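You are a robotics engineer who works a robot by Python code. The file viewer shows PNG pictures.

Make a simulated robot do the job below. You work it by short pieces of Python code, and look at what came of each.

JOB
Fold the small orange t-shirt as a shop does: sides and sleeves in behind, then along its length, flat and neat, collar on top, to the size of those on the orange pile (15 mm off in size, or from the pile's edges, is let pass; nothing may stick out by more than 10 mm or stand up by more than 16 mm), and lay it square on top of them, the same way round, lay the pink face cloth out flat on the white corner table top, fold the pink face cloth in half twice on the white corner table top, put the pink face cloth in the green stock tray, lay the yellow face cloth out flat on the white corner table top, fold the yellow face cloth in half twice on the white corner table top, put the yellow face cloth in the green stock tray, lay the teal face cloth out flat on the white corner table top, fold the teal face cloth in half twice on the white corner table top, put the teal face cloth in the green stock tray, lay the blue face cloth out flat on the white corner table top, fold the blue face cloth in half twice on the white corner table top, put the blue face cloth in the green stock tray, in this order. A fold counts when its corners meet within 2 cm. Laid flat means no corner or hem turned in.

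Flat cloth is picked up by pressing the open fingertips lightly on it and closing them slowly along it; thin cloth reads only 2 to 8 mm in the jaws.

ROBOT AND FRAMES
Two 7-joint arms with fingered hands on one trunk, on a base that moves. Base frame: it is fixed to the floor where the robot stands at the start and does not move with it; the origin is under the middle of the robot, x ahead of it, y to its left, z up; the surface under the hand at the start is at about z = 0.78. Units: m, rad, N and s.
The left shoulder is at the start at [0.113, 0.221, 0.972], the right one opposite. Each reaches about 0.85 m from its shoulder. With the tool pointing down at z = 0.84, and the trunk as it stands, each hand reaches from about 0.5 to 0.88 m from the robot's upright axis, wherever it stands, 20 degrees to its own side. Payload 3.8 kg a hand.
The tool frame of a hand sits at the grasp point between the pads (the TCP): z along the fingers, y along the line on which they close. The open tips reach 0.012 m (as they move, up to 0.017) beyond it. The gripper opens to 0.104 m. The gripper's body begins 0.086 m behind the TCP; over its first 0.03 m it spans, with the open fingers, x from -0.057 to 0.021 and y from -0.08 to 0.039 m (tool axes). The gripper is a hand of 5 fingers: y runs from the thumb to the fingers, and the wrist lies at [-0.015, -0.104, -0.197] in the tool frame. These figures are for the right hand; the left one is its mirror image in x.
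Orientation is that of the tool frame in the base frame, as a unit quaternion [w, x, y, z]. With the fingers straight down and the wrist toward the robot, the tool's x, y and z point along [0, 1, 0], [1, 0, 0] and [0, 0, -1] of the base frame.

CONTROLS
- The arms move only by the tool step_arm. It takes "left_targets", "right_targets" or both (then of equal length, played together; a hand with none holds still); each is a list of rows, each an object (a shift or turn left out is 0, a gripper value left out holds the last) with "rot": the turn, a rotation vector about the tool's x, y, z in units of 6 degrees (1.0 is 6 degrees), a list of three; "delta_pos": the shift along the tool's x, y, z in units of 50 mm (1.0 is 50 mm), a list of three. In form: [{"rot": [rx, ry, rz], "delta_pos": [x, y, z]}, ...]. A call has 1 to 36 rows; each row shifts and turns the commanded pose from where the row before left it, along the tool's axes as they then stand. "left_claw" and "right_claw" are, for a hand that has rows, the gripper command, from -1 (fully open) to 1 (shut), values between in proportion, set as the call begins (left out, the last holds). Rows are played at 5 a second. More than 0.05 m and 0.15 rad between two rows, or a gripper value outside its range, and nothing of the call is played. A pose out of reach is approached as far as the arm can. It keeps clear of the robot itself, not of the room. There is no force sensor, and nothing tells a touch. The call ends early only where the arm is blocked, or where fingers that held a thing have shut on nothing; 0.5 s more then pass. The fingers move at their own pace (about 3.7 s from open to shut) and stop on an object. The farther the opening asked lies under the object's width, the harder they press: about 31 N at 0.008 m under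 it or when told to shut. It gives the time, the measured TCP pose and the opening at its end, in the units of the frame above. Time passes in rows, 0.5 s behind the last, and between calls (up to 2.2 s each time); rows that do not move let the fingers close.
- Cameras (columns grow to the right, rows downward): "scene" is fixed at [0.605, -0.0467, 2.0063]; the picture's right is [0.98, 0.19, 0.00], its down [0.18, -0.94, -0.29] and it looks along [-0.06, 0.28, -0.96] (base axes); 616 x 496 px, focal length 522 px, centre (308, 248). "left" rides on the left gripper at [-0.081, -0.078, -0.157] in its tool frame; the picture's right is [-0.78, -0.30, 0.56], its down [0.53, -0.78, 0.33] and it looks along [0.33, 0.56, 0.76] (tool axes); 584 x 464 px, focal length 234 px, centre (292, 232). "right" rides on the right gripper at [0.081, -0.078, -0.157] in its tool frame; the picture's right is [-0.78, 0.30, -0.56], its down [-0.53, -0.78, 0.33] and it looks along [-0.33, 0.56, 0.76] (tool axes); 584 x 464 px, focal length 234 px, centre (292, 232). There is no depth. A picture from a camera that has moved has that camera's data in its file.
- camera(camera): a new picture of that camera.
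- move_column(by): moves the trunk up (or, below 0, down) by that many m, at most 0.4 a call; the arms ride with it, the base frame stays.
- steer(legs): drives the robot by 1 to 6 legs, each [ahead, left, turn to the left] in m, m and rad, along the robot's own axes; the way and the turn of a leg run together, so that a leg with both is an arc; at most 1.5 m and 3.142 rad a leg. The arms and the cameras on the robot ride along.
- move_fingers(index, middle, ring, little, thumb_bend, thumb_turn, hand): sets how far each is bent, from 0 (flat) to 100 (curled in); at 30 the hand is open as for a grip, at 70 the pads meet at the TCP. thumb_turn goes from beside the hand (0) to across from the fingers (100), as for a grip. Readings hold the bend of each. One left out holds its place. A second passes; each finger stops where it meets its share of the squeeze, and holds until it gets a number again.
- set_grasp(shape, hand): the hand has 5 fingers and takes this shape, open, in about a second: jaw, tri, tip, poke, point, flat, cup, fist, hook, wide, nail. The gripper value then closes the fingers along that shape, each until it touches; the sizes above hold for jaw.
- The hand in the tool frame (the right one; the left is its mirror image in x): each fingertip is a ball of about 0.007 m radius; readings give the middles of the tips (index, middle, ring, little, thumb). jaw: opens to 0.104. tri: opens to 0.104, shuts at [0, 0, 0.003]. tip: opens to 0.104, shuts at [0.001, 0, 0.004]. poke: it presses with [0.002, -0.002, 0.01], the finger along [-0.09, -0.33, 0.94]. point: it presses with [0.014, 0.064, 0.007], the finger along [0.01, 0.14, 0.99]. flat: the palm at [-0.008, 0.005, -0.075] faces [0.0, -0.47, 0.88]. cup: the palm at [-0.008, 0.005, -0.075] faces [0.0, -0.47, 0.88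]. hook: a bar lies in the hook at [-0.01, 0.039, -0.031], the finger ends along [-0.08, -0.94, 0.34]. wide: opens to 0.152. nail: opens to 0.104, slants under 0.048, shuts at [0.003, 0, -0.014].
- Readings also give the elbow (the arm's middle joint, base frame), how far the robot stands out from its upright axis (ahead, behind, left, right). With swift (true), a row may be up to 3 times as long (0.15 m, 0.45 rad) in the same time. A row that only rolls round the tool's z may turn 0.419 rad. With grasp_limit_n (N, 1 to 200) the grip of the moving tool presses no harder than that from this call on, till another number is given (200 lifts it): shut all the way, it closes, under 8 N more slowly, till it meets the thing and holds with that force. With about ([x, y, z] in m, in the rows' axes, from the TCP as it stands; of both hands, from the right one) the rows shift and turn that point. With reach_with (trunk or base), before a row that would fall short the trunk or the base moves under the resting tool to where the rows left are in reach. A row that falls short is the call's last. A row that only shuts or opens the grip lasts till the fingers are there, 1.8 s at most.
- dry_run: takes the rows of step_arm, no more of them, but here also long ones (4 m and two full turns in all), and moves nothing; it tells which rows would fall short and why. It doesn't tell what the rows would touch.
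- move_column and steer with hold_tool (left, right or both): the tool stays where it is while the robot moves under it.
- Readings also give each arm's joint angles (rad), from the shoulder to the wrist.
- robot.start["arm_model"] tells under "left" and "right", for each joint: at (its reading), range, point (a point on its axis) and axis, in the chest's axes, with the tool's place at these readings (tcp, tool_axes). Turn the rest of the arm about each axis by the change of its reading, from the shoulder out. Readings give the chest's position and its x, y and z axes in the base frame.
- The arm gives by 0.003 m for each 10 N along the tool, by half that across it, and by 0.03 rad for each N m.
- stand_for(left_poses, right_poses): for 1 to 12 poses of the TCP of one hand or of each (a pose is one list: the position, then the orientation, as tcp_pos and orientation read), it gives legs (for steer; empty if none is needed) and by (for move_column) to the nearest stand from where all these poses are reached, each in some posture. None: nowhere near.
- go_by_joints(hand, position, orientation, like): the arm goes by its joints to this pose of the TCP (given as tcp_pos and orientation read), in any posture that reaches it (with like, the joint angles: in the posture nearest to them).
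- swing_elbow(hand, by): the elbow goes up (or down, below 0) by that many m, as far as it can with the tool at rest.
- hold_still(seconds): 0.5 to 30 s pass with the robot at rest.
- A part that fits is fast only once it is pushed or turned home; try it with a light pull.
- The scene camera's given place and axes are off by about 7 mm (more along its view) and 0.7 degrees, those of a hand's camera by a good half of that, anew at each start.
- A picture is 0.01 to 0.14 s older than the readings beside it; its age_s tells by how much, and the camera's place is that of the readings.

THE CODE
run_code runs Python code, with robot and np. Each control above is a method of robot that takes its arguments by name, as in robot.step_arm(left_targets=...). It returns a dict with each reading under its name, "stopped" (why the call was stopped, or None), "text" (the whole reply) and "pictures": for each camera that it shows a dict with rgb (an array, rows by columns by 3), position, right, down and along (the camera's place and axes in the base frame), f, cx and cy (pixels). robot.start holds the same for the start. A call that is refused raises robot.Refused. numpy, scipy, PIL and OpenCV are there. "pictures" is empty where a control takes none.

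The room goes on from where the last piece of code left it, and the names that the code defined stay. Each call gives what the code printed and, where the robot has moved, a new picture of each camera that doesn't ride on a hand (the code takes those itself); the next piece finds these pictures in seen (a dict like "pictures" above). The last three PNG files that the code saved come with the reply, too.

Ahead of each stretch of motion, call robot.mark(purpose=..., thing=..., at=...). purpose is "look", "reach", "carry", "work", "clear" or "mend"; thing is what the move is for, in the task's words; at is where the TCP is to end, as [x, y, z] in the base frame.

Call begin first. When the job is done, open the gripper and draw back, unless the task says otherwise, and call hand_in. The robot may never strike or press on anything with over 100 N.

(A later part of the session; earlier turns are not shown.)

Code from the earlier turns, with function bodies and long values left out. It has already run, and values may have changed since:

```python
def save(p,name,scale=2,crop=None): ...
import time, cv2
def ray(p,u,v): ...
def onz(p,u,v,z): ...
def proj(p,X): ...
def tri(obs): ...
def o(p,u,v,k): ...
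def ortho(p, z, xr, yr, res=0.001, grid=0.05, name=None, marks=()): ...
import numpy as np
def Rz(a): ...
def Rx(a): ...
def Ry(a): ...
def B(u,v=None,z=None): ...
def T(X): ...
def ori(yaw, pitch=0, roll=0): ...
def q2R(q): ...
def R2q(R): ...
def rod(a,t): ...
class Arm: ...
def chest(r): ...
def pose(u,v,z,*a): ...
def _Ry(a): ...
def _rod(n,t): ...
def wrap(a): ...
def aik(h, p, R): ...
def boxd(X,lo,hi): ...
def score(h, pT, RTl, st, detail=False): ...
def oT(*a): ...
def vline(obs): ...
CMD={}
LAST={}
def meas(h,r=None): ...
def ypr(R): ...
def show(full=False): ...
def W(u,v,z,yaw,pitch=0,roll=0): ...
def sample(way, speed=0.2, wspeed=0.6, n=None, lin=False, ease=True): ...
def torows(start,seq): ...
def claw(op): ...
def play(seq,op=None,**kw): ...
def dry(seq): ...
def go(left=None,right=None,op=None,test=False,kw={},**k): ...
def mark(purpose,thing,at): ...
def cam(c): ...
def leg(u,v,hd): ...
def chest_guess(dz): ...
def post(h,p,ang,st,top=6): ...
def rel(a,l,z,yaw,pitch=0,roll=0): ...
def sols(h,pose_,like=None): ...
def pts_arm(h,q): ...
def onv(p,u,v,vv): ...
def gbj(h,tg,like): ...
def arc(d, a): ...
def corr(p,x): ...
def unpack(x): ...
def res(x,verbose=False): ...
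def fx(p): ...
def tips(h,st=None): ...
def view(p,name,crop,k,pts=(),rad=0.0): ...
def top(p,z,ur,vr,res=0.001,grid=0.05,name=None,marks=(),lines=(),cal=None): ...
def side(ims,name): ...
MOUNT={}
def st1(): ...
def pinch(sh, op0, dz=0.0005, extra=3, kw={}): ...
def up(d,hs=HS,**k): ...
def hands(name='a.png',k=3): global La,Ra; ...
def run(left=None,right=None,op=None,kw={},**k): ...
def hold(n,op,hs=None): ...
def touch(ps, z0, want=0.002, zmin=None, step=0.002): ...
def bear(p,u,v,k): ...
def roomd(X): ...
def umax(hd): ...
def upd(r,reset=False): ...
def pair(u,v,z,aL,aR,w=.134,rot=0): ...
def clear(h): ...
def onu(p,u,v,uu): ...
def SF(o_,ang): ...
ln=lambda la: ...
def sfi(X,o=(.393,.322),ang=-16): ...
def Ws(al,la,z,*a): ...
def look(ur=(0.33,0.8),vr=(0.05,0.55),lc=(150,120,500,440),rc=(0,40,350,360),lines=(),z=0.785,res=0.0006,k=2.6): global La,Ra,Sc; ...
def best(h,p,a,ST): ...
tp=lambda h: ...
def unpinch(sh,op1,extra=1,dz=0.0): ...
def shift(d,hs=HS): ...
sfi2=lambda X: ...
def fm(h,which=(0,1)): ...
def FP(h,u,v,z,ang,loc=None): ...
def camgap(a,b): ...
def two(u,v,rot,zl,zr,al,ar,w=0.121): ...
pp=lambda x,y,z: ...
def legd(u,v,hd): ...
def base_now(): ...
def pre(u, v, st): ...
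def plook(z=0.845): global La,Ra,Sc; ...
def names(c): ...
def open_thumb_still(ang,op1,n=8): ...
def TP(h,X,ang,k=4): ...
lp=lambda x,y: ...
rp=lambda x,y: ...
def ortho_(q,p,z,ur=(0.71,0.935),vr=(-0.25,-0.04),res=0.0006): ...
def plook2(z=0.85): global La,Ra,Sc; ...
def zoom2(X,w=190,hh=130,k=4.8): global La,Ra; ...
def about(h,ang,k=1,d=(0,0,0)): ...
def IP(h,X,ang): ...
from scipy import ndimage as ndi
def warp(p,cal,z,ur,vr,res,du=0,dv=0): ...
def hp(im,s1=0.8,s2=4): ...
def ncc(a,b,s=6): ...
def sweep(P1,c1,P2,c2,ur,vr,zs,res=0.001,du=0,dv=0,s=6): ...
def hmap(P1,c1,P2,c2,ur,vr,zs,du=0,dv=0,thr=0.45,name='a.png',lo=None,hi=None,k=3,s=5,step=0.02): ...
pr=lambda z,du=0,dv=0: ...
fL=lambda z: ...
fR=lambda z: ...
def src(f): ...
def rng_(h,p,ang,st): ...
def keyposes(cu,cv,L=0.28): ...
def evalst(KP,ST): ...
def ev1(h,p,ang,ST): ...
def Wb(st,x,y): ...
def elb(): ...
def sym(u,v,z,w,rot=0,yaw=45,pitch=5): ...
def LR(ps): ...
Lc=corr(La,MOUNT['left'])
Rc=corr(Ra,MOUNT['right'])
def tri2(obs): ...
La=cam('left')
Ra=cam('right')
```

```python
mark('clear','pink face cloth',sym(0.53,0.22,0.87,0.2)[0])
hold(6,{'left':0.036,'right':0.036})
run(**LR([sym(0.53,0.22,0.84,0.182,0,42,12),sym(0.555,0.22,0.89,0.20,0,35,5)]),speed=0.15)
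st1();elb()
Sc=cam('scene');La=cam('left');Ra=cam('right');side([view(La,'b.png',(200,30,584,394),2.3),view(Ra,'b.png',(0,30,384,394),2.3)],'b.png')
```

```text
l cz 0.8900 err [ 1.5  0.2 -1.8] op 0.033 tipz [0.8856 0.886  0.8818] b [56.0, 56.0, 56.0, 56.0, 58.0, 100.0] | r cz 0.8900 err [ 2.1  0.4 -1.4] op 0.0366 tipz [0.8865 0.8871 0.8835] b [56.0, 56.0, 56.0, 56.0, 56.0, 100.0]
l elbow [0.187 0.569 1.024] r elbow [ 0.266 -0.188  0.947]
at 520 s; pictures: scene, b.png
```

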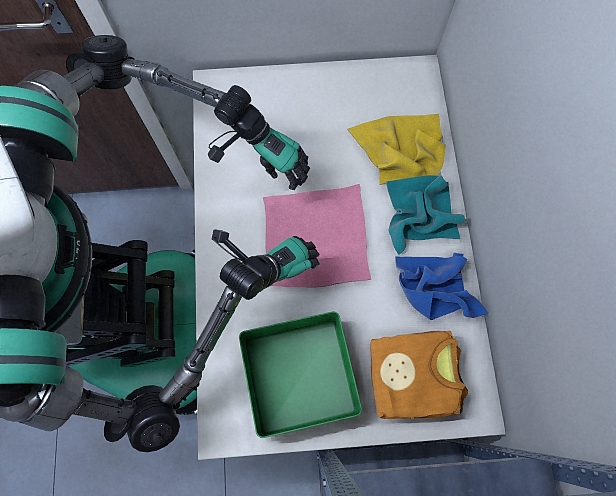

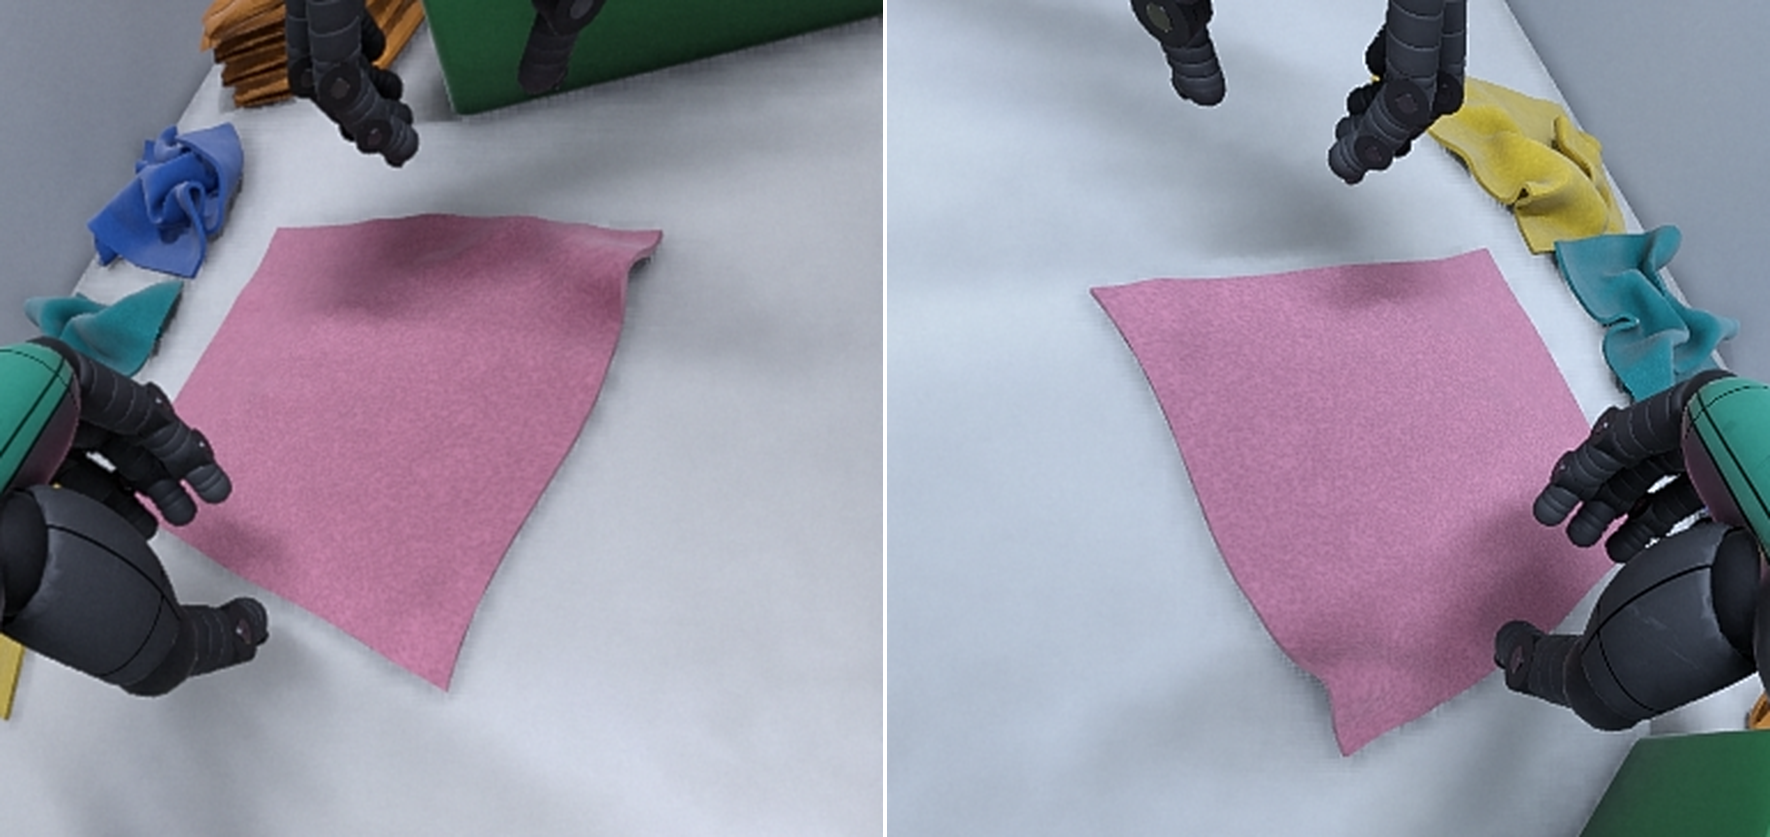

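```python
HUE={'pink':(325,25,0.18),'yellow':(50,14,0.4),'teal':(183,16,0.35),'blue':(225,13,0.4)}
def cmask(im,col):
    h0,dh,smin=HUE[col];hsv=cv2.cvtColor(np.clip(im,0,255).astype(np.float32)/255,cv2.COLOR_RGB2HSV)
    m=(np.abs((hsv[...,0]-h0+180)%360-180)<dh)&(hsv[...,1]>smin)&(hsv[...,2]>0.15)
    return ndi.binary_opening(m,iterations=1)
def corners(p,cal,col,z=0.783,ur=(0.42,0.80),vr=(0.03,0.43),rot=0,res=0.0007):
    im=warp(p,cal,z,ur,vr,res);m=cmask(im,col);lab,n=ndi.label(m)
    if n==0: return im,np.zeros((4,2))
    m=lab==(np.argmax(np.bincount(lab.ravel())[1:])+1);i,j=np.nonzero(m);P=np.c_[ur[1]-(i+.5)*res,vr[1]-(j+.5)*res]
    out=[]
    for a in (135,-135,-45,45):
        d=np.array([np.cos(np.radians(a+rot)),np.sin(np.radians(a+rot))]);out.append(P[np.argmax(P@d)]+d*0.001)
    return im,np.array(out)
def cl(col,z=0.783,ur=(0.42,0.80),vr=(0.03,0.43),rot=0,res=0.00065,raw=None):
    global Sc,La,Ra,CC
    Sc=cam('scene');La=cam('left');Ra=cam('right');o=[];CC={}
    for nm,p,c in(('L',La,MOUNT['left']),('R',Ra,MOUNT['right']),('S',Sc,None)):
        _,C_=corners(p,c,col,z,ur,vr,rot);CC[nm]=C_;print(nm,'nl,nr,fr,fl',C_.round(3).tolist())
        o.append(top(p,z,ur,vr,res=res,grid=0.02 if res<0.0005 else 0.05,cal=c,marks=[tuple(x) for x in C_]))
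    side(o,'a.png')
    if raw: side([view(La,'b.png',raw,2.3),view(Ra,'b.png',(584-raw[2],raw[1],584-raw[0],raw[3]),2.3)],'b.png')
cl('pink')
```

```text
L nl,nr,fr,fl [[0.498, 0.326], [0.504, 0.094], [0.745, 0.094], [0.735, 0.325]]
R nl,nr,fr,fl [[0.494, 0.323], [0.5, 0.092], [0.725, 0.109], [0.738, 0.337]]
S nl,nr,fr,fl [[0.5, 0.322], [0.509, 0.092], [0.745, 0.089], [0.745, 0.338]]
at 520 s; pictures: a.png
```

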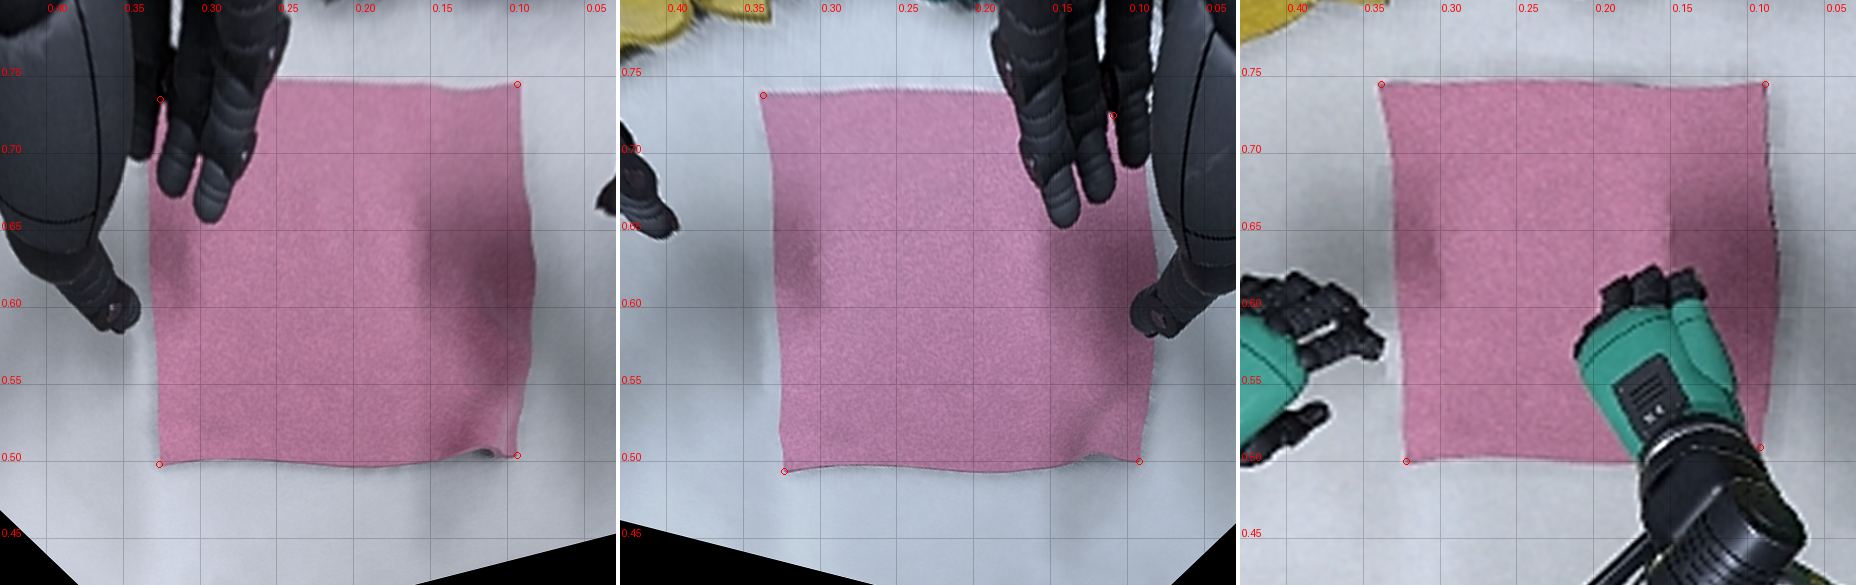

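```python
zs2=np.arange(0.772,0.812,0.0007)
best_=max((sweep(La,MOUNT['left'],Ra,MOUNT['right'],(0.48,0.62),(0.08,0.34),zs2[8:24],du=du).max(0).mean(),du) for du in (0.002,0.003,0.004,0.005,0.006));print(best_)
Zm,Mm=hmap(La,MOUNT['left'],Ra,MOUNT['right'],(0.48,0.62),(0.07,0.34),zs2,du=best_[1],name='c.png',s=4,k=3)
```

```text
(np.float32(0.7610452), 0.004)
at 520 s; pictures: c.png
```

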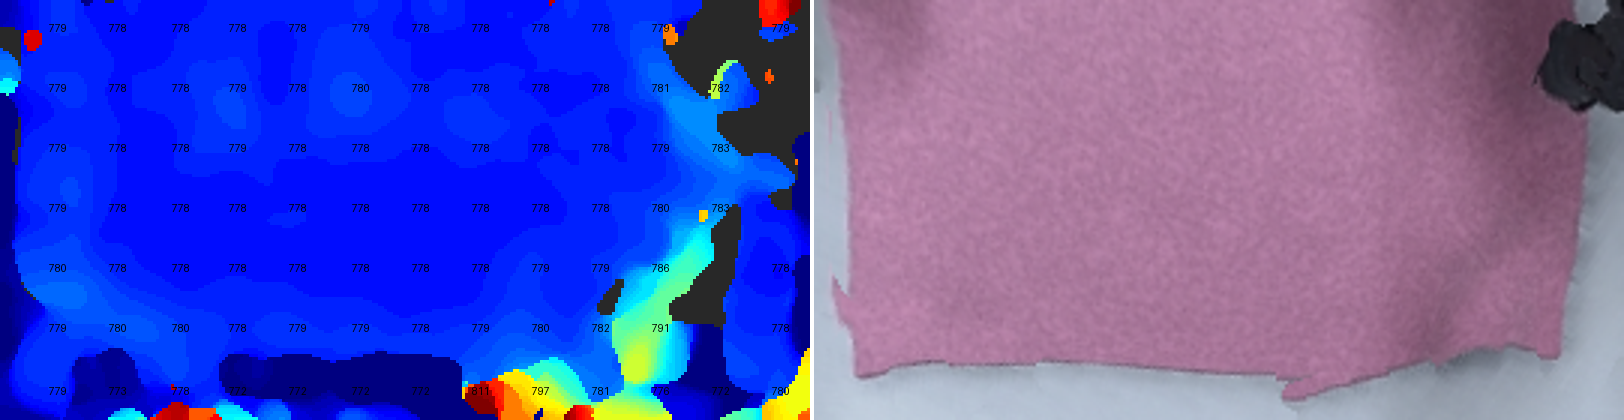

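```python
mark('work','pink face cloth',FP('right',0.519,0.111,0.787,(62,-2,0)))
aS=(62,-2,0)
run(right=[FP('right',0.525,0.118,0.83,aS),FP('right',0.521,0.117,0.795,aS),FP('right',0.519,0.113,0.7875,aS),FP('right',0.515,0.104,0.7875,aS)],speed=0.07)
st1()
aL=(-10,2,0);aR=(10,2,0)
mark('reach','pink face cloth',W(0.72,0.32,0.79,*aL))
run(left=[W(0.57,0.32,0.885,-30,4,0),W(0.65,0.32,0.87,-15,3,0),W(0.715,0.321,0.835,*aL)],right=[FP('right',0.518,0.104,0.82,aS),W(0.62,0.10,0.87,30,2,0),W(0.715,0.107,0.835,*aR)],op={'left':0.028,'right':0.028},speed=0.15)
st1();elb()
cl('pink',raw=(200,100,584,464))
```

```text
l cz 0.8900 err [ 1.1  0.5 -1.4] op 0.033 tipz [0.8861 0.8865 0.8821] b [56.0, 56.0, 56.0, 56.0, 58.0, 100.0] | r cz 0.7923 err [1.5 1.4 0.5] op 0.0367 tipz [0.7878 0.7883 0.7907] b [56.0, 56.0, 56.0, 56.0, 56.0, 100.0]
l cz 0.8350 err [ 1.5 -0.8 -2.1] op 0.0288 tipz [0.8291 0.8294 0.8291] b [59.0, 59.0, 59.0, 59.0, 58.0, 100.0] | r cz 0.8350 err [ 1.5  1.  -1.7] op 0.0271 tipz [0.8297 0.8299 0.8291] b [59.0, 59.0, 59.0, 60.0, 60.0, 100.0]
l elbow [0.298 0.455 1.002] r elbow [ 0.335 -0.106  1.004]
L nl,nr,fr,fl [[0.577, 0.322], [0.697, 0.087], [0.742, 0.089], [0.737, 0.337]]
R nl,nr,fr,fl [[0.688, 0.327], [0.595, 0.073], [0.742, 0.089], [0.734, 0.335]]
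S nl,nr,fr,fl [[0.493, 0.314], [0.501, 0.079], [0.741, 0.176], [0.737, 0.334]]
at 525 s; pictures: scene, a.png, b.png
```

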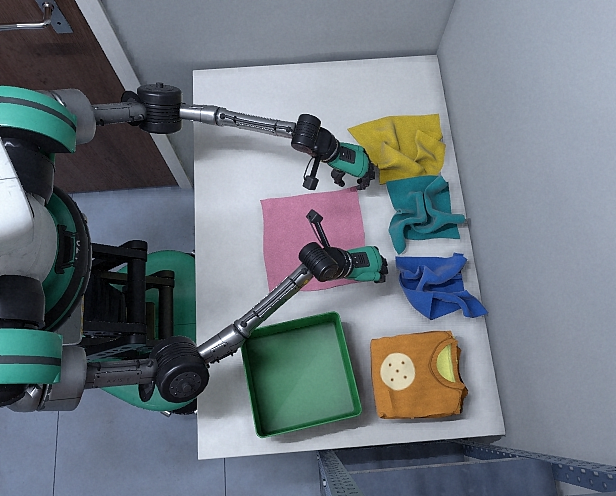

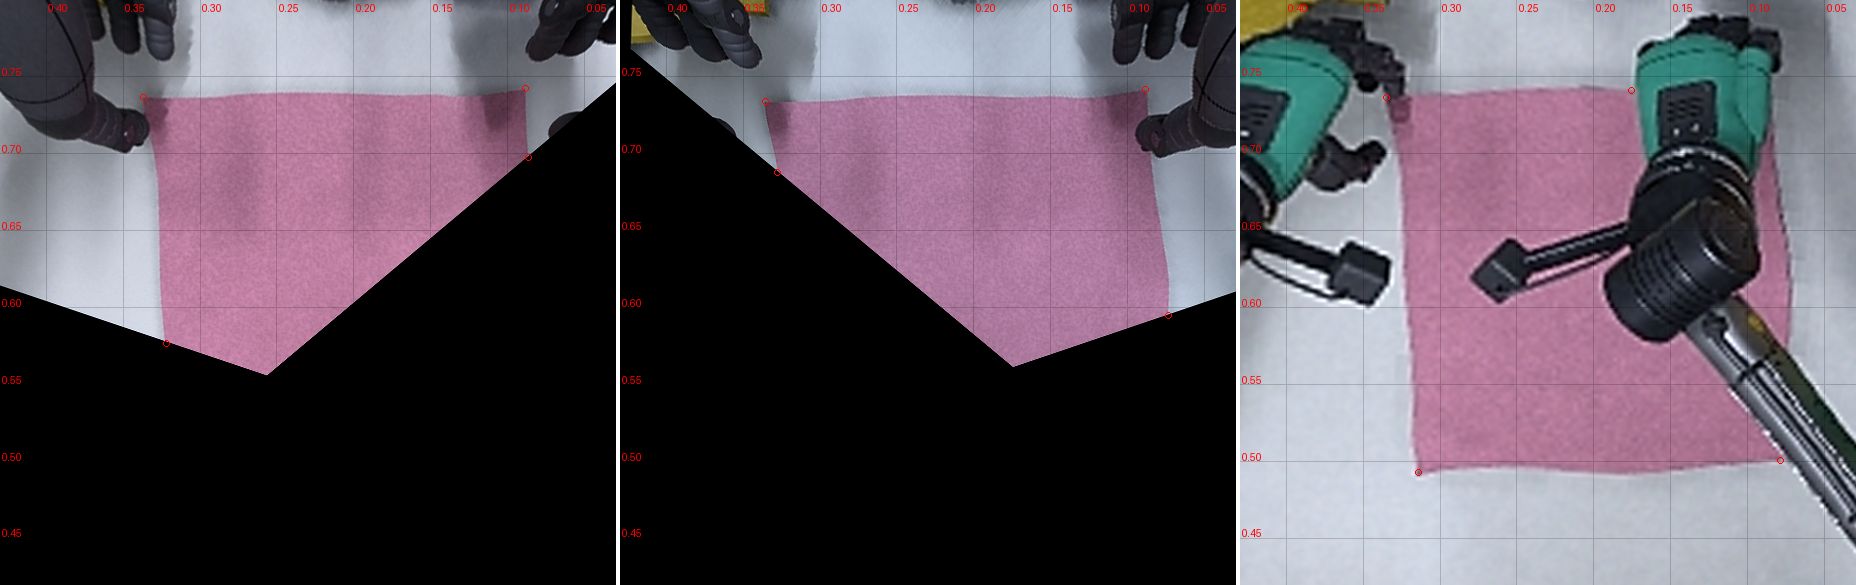

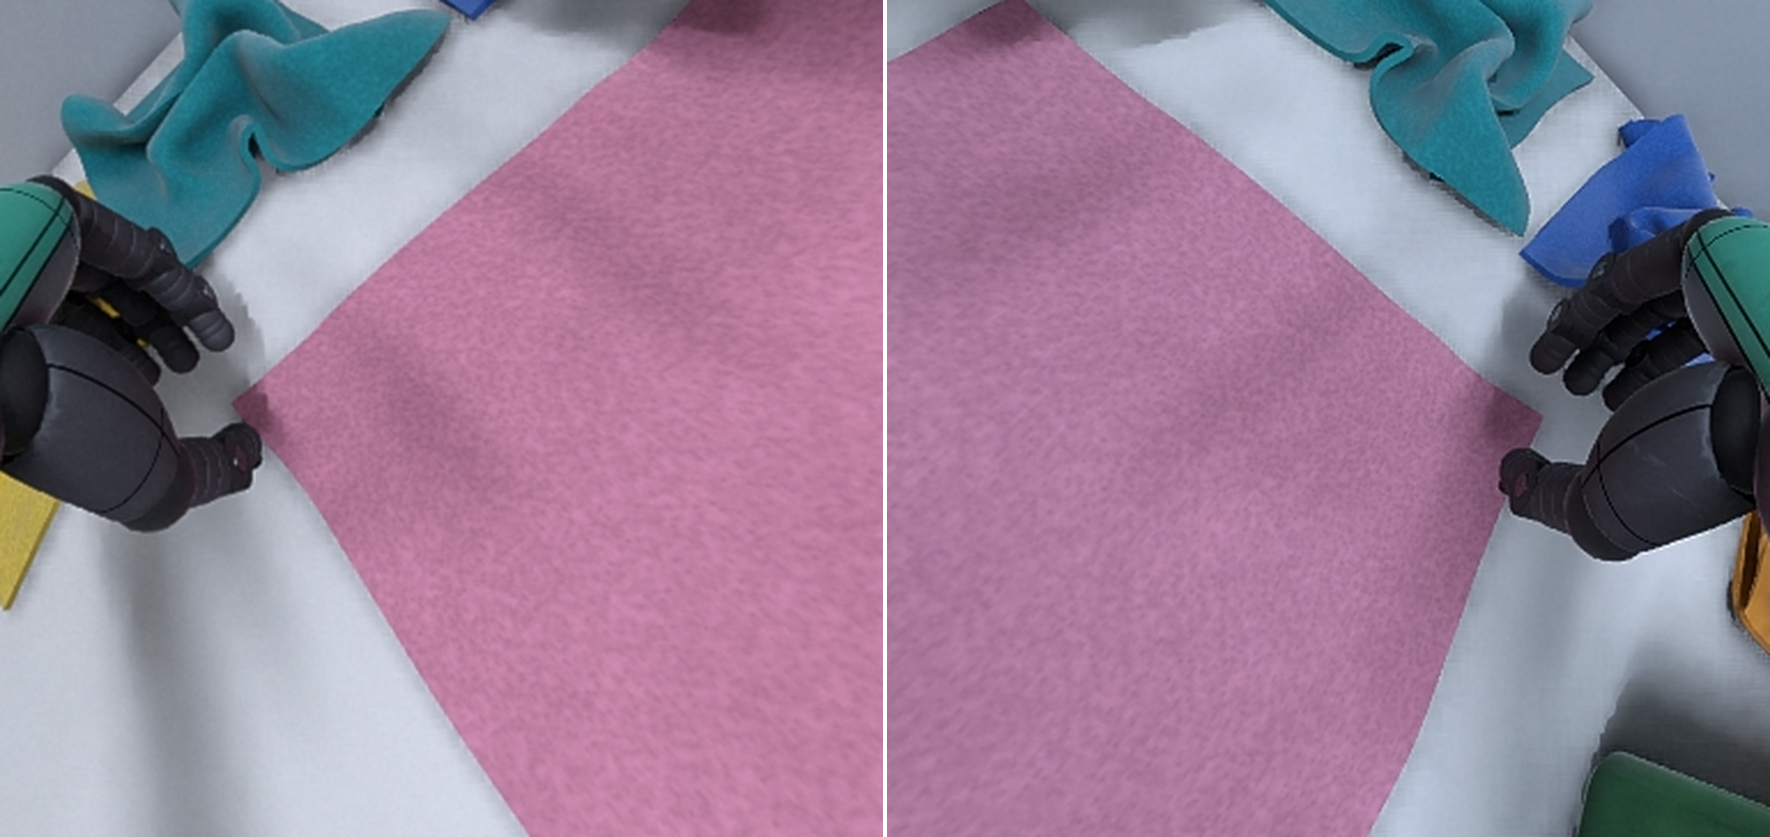

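```python
def down(ps,zc=0.7912,press=0.002,speed=0.08):
    way={}
    for h,(u,v,*ang) in ps.items():
        e=meas(h)[0]-CMD[h][0];p,Rm=W(u,v,zc-press,*ang);p=p-e
        way[h]=[(p+np.array([0,0,0.012]),Rm),(p,Rm)] if CMD[h][0][2]>p[2]+0.02 else [(p,Rm)]
    run(**way,speed=speed);st1()
def tipview(k=5.5,box=(230,190,390,330),name='b.png'):
    global La,Ra
    La=cam('left');Ra=cam('right');side([view(La,name,box,k),view(Ra,name,(584-box[2],box[1],584-box[0],box[3]),k)],name)
down({'left':(0.711,0.3125,*aL),'right':(0.7135,0.1005,*aR)})
print(tp('left'),tp('right'))
mark('work','pink face cloth',W(0.53,0.295,0.80,-10,25))
pinch({'left':-1,'right':-1},0.028,dz=0.0005,kw=dict(grasp_limit_n=15))
st1();print(tp('left'),tp('right'));tipview(name='a.png')
run(**shift([[-0.001,0,0.012],[-0.008,0,0.03]]),speed=0.1)
st1();tipview(k=3.6,box=(230,130,470,350))
```

```text
l cz 0.7913 err [ 0.2  0.4 -0.3] op 0.029 tipz [0.7873 0.7875 0.7876] b [59.0, 59.0, 59.0, 59.0, 58.0, 100.0] | r cz 0.7909 err [1.2 0.8 0.7] op 0.0273 tipz [0.7881 0.7883 0.7873] b [59.0, 59.0, 59.0, 60.0, 60.0, 100.0]
[array([0.72866492, 0.30460475]), array([0.73212363, 0.32125618]), array([0.7358765 , 0.33724099]), array([0.68960851, 0.31702411])] [array([0.7336824 , 0.10930502]), array([0.73567479, 0.0933027 ]), array([0.7390927 , 0.07654111]), array([0.69227531, 0.09555617])]
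l cz 0.7918 err [ 1.1 -0.   0.2] op 0.0 tipz [0.7878 0.7873 0.7884] b [68.0, 70.0, 72.0, 72.0, 70.0, 100.0] | r cz 0.7914 err [1.1 1.7 0.6] op 0.0 tipz [0.7907 0.7872 0.7878] b [71.0, 70.0, 72.0, 72.0, 70.0, 100.0]
[array([0.70151628, 0.30645896]), array([0.70602458, 0.32546337]), array([0.70359127, 0.34306066]), array([0.68895208, 0.31651091])] [array([0.69762231, 0.10415353]), array([0.70660446, 0.08872845]), array([0.70529948, 0.07150217]), array([0.69433098, 0.09612824])]
l cz 0.8218 err [ 1.4  0.1 -1.8] op 0.0 tipz [0.8157 0.8163 0.8165] b [68.0, 71.0, 72.0, 72.0, 70.0, 100.0] | r cz 0.8214 err [ 1.1  1.  -1.2] op 0.0 tipz [0.8157 0.8168 0.8162] b [70.0, 71.0, 71.0, 71.0, 70.0, 100.0]
at 530 s; pictures: scene, a.png, b.png
```

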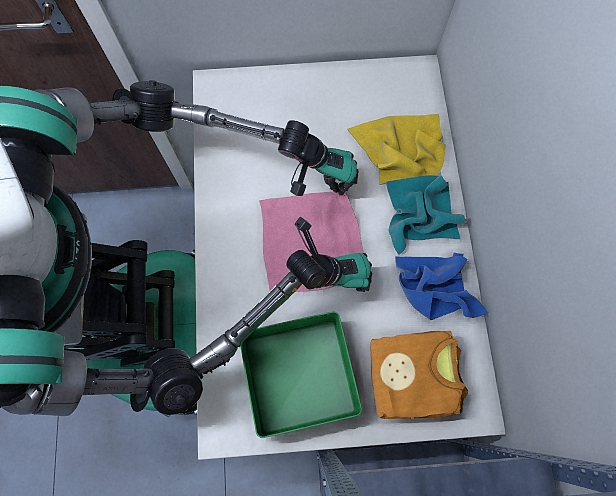

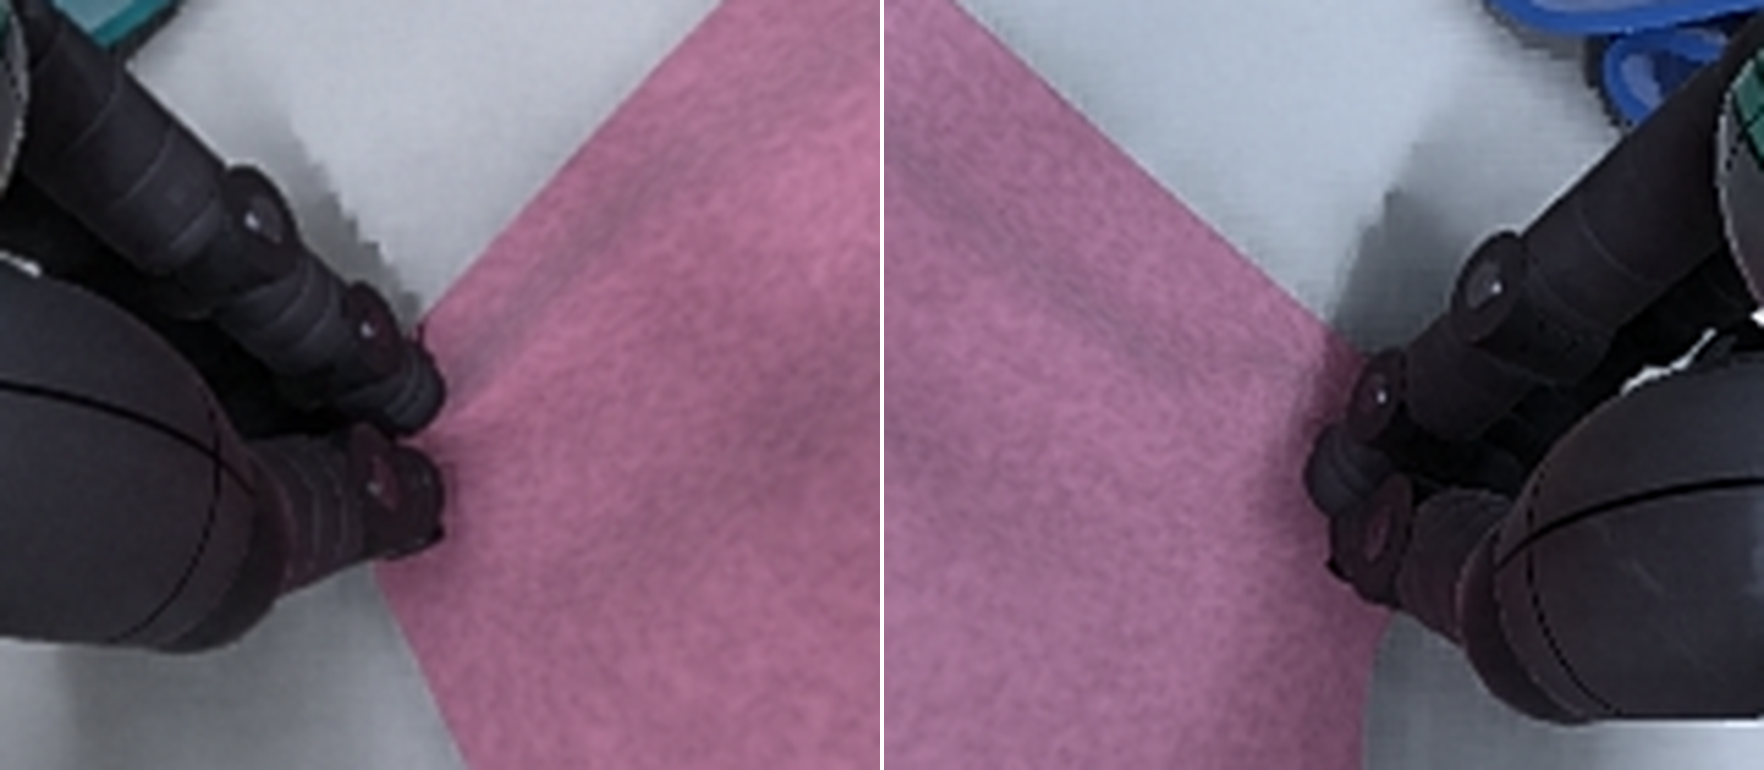

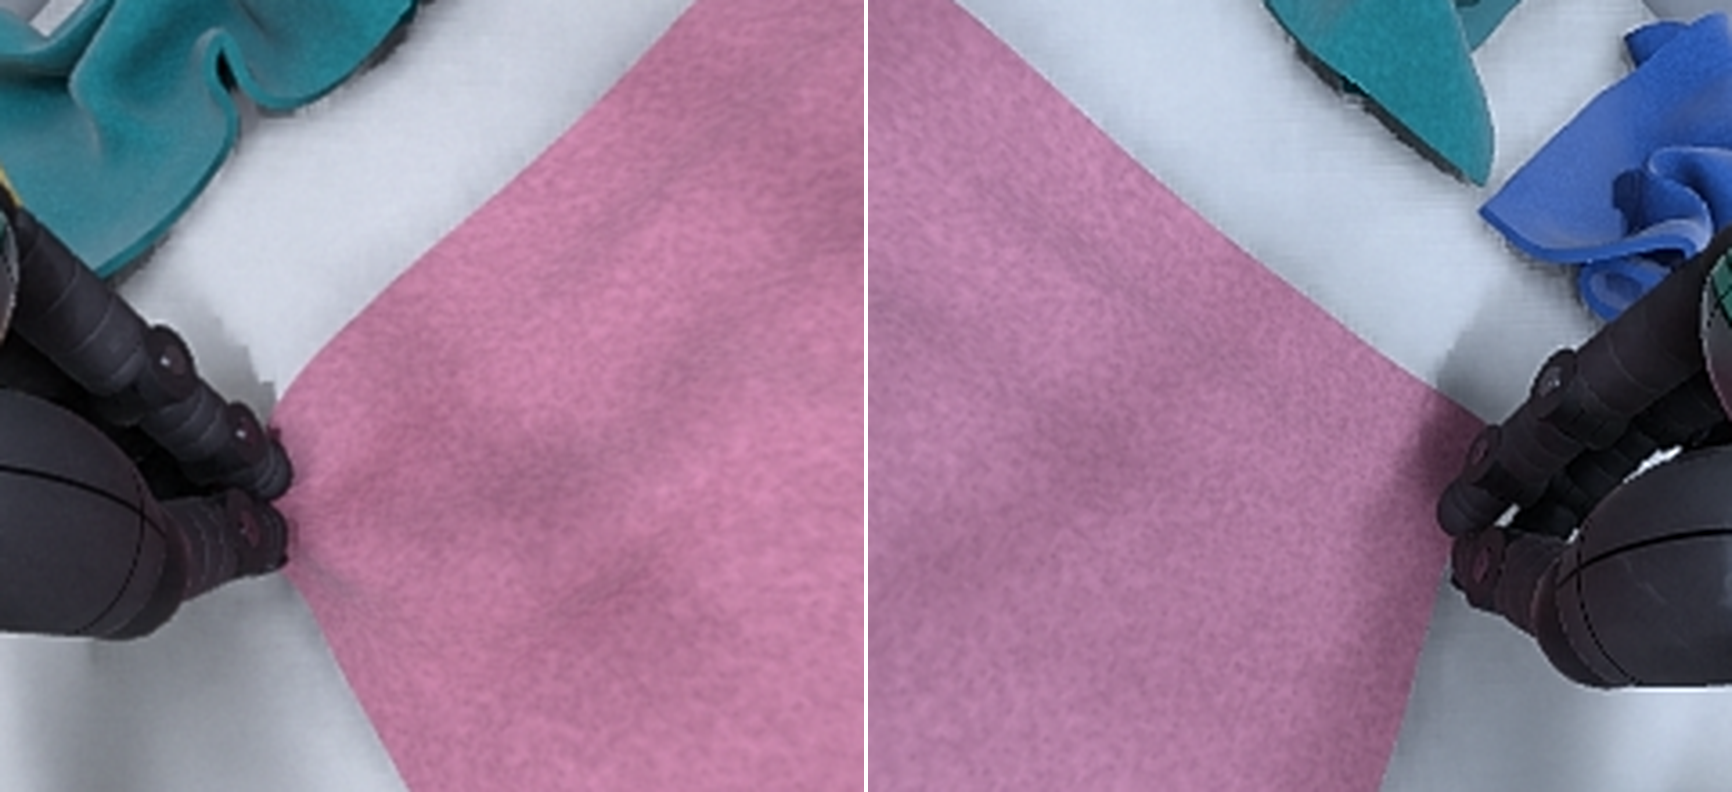

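```python
cl('pink',ur=(0.62,0.78),vr=(0.04,0.24),res=0.00033)
```

```text
L nl,nr,fr,fl [[0.62, 0.24], [0.673, 0.086], [0.741, 0.101], [0.732, 0.24]]
R nl,nr,fr,fl [[0.62, 0.24], [0.619, 0.075], [0.74, 0.1], [0.728, 0.24]]
S nl,nr,fr,fl [[0.62, 0.24], [0.626, 0.159], [0.735, 0.158], [0.728, 0.24]]
at 530 s; pictures: a.png
```

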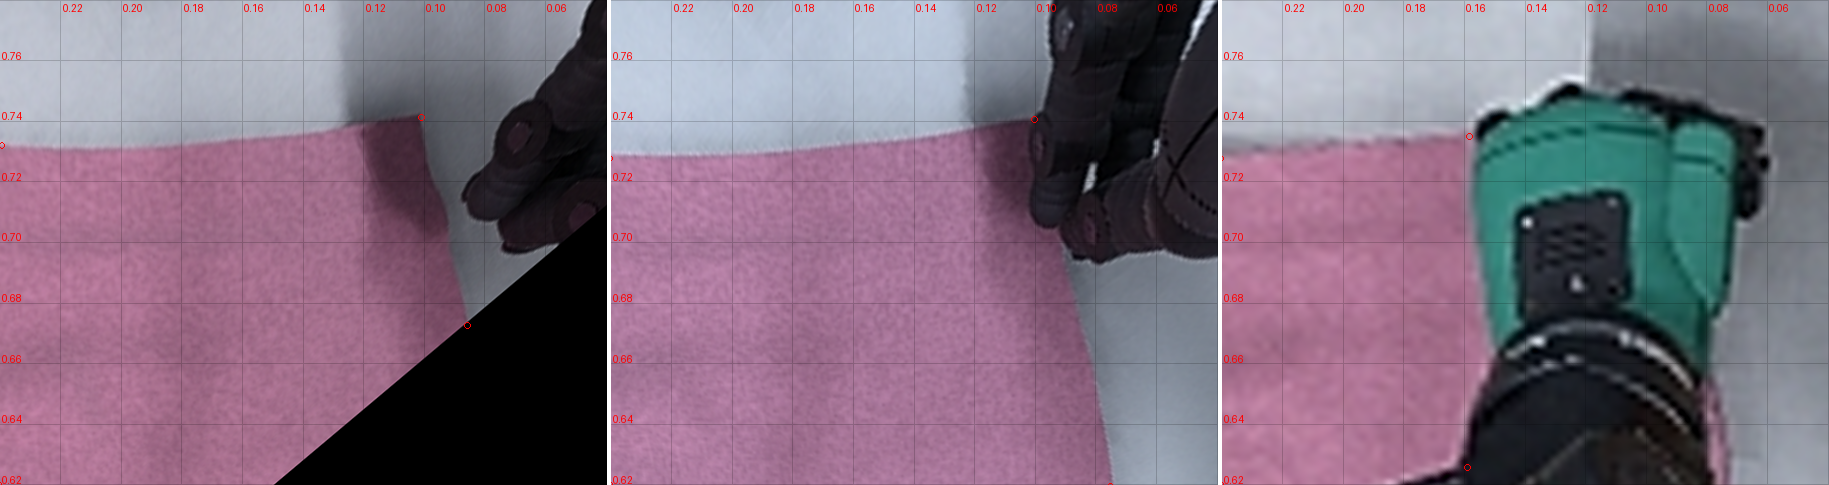

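```python
mark('mend','pink face cloth',W(0.705,0.114,0.79,*aR))
run(right=[W(0.70,0.11,0.82,*aR),W(0.7035,0.113,0.812,*aR)],op={'right':0.04},speed=0.018)
print(LAST['right_opening'])
down({'right':(0.705,0.114,*aR)},press=0.003);print(tp('right'))
Ra=cam('right');a1=view(Ra,'a.png',(194,190,354,330),5.5)
pinch({'right':-1},0.04,dz=0.0005,kw=dict(grasp_limit_n=15))
st1();print(tp('right'))
Ra=cam('right');side([a1,view(Ra,'a.png',(194,190,354,330),5.5)],'a.png')
run(**shift([[0,0,0.012],[0,0,0.03]],['right']),speed=0.1)
st1();tipview(k=3.6,box=(230,130,470,350))
```

```text
0.0405
l cz 0.8218 err [ 0.5  0.1 -1.2] op 0.0 tipz [0.8163 0.8169 0.8171] b [68.0, 71.0, 72.0, 72.0, 70.0, 100.0] | r cz 0.7896 err [0.5 1.9 1.5] op 0.0409 tipz [0.7891 0.7885 0.7867] b [55.0, 54.0, 55.0, 55.0, 53.0, 100.0]
[array([0.73056645, 0.12478995]), array([0.73339382, 0.1088399 ]), array([0.73626552, 0.09187153]), array([0.67777226, 0.10968057])]
l cz 0.8218 err [ 0.6  0.  -1.4] op 0.0 tipz [0.8155 0.8168 0.8165] b [69.0, 71.0, 71.0, 71.0, 70.0, 100.0] | r cz 0.7901 err [1.1 1.7 2. ] op 0.0 tipz [0.7883 0.7876 0.787 ] b [70.0, 70.0, 72.0, 72.0, 70.0, 100.0]
[array([0.68887735, 0.11751086]), array([0.69335463, 0.1014547 ]), array([0.69125269, 0.08307186]), array([0.67691653, 0.10750544])]
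l cz 0.8218 err [ 1.1  0.1 -1.6] op 0.0 tipz [0.8164 0.8168 0.8178] b [70.0, 71.0, 71.0, 71.0, 70.0, 100.0] | r cz 0.8201 err [ 1.5  1.6 -2. ] op 0.0 tipz [0.8138 0.8136 0.8135] b [69.0, 70.0, 72.0, 72.0, 70.0, 100.0]
at 537 s; pictures: scene, a.png, b.png
```

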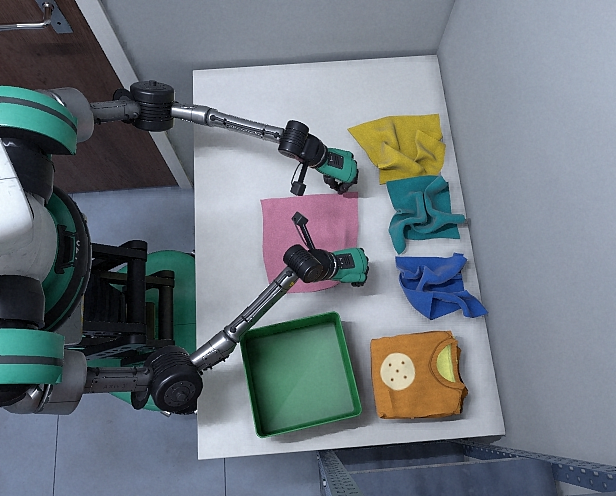

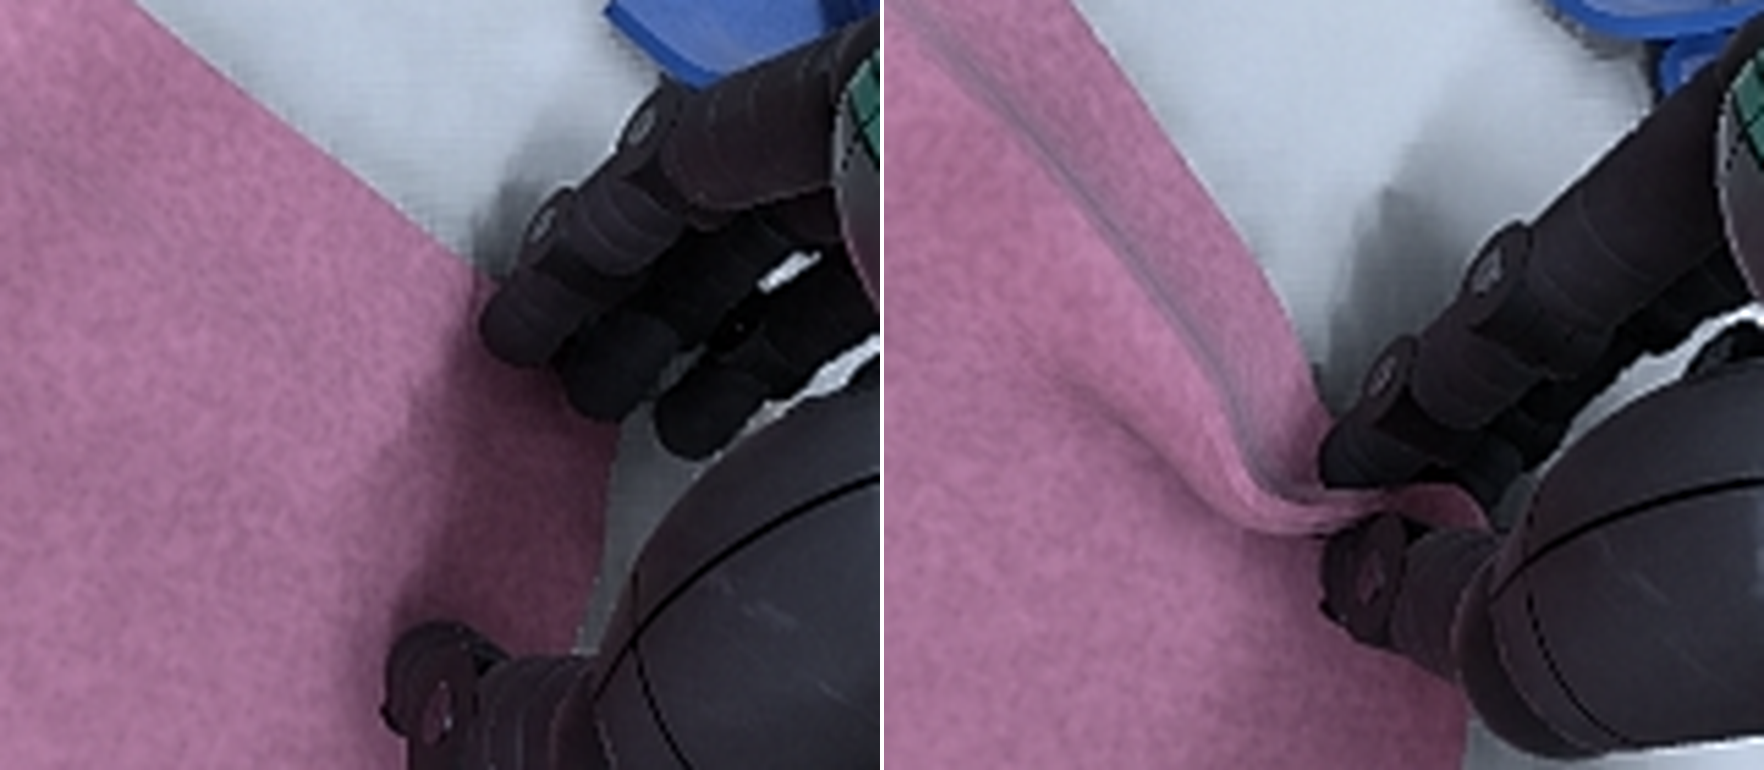

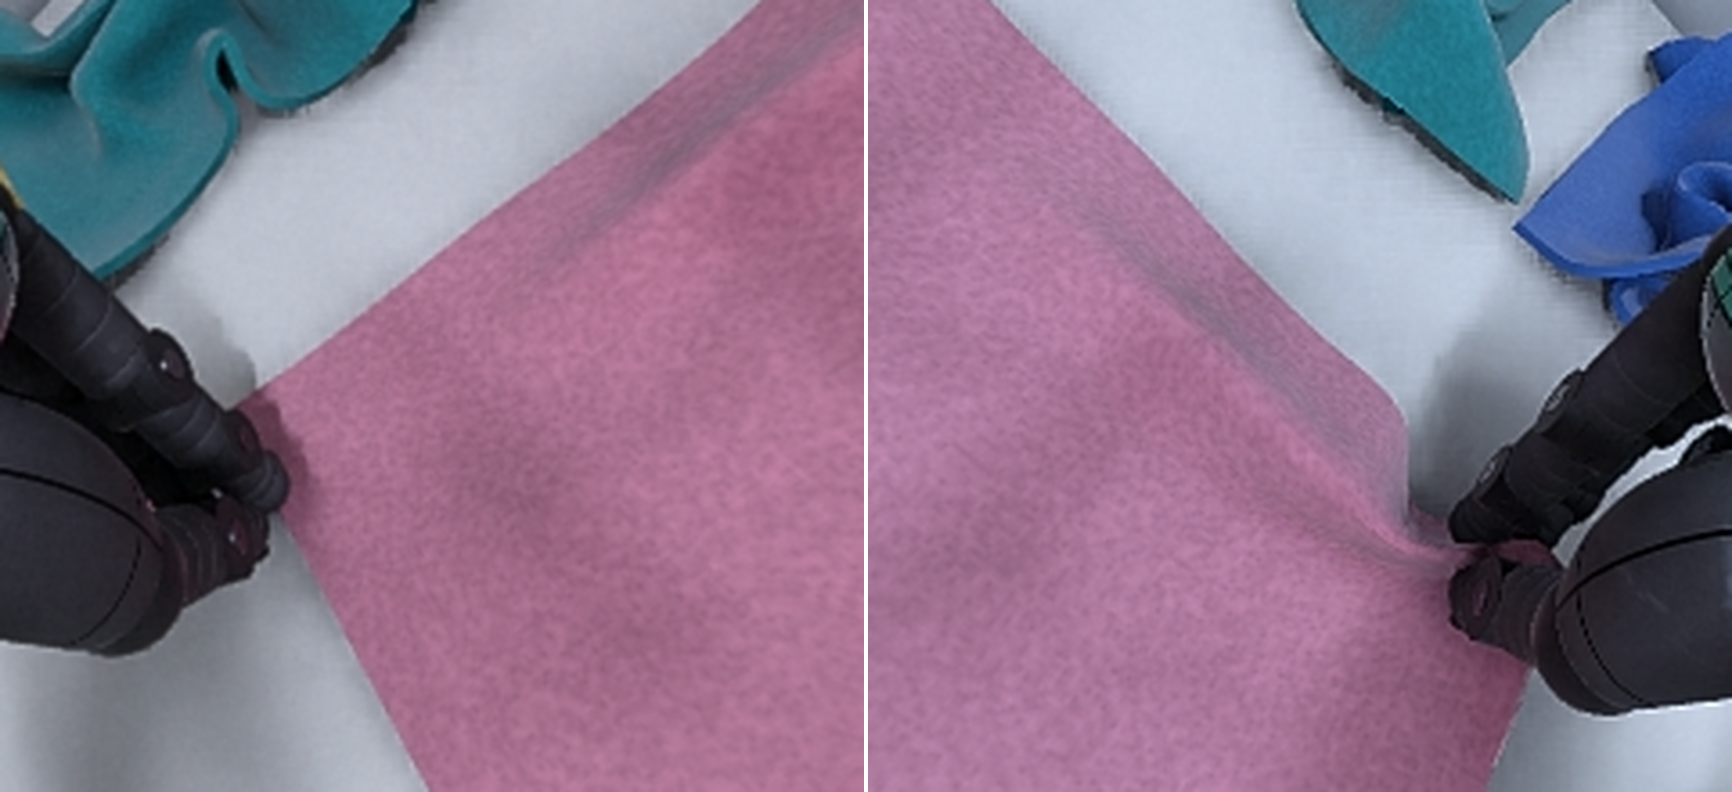

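```python
cl('pink',ur=(0.62,0.78),vr=(0.18,0.38),res=0.00033)
```

```text
L nl,nr,fr,fl [[0.619, 0.322], [0.62, 0.179], [0.722, 0.18], [0.737, 0.315]]
R nl,nr,fr,fl [[0.654, 0.32], [0.62, 0.179], [0.719, 0.179], [0.734, 0.319]]
S nl,nr,fr,fl [[0.619, 0.319], [0.62, 0.179], [0.721, 0.179], [0.739, 0.318]]
at 539 s; pictures: a.png
```

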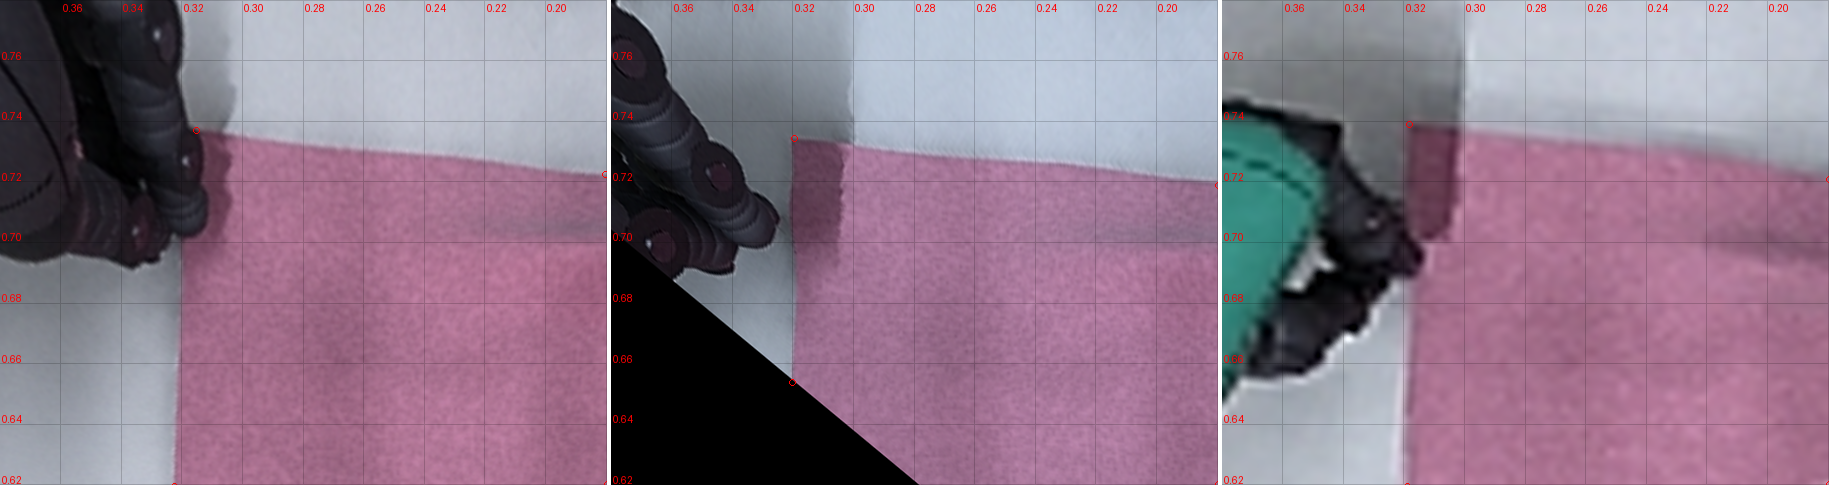

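```python
mark('mend','pink face cloth',W(0.702,0.301,0.79,*aL))
print(camgap(W(0.69,0.303,0.82,*aL),CMD['right']))
run(left=[W(0.697,0.307,0.82,*aL),W(0.7005,0.302,0.812,*aL)],op={'left':0.04},speed=0.018)
print(LAST['left_opening'])
down({'left':(0.702,0.301,*aL)},press=0.003);print(tp('left'))
pinch({'left':-1},0.04,dz=0.0005,kw=dict(grasp_limit_n=15))
run(**shift([[0,0,0.012],[0,0,0.03]],['left']),speed=0.1)
st1();print(T(CMD['left'][0]),T(CMD['right'][0]));tipview(k=3.6,box=(230,130,470,350))
Sc=cam('scene');print(corners(Sc,None,'pink')[1].round(3))
```

```text
0.0632031085502096
0.0398
l cz 0.7899 err [1.2 0.3 0.9] op 0.0399 tipz [0.7874 0.7878 0.7871] b [55.0, 55.0, 55.0, 55.0, 55.0, 100.0] | r cz 0.8201 err [ 0.4  1.6 -0.7] op 0.0 tipz [0.8151 0.8149 0.8148] b [69.0, 70.0, 72.0, 72.0, 70.0, 100.0]
[array([0.72715568, 0.29031832]), array([0.72997659, 0.30728553]), array([0.73376816, 0.32335943]), array([0.67354173, 0.30529724])]
l cz 0.8204 err [ 0.9  0.5 -1.5] op 0.0 tipz [0.8137 0.8133 0.8144] b [67.0, 68.0, 72.0, 72.0, 70.0, 100.0] | r cz 0.8201 err [ 1.   1.7 -1. ] op 0.0 tipz [0.8148 0.8146 0.8145] b [69.0, 70.0, 72.0, 72.0, 70.0, 100.0]
[0.68186995 0.30361849 0.8204    ] [0.68588514 0.10936773 0.8201    ]
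[[0.493 0.314]
 [0.502 0.099]
 [0.702 0.175]
 [0.689 0.327]]
at 544 s; pictures: scene, b.png
```

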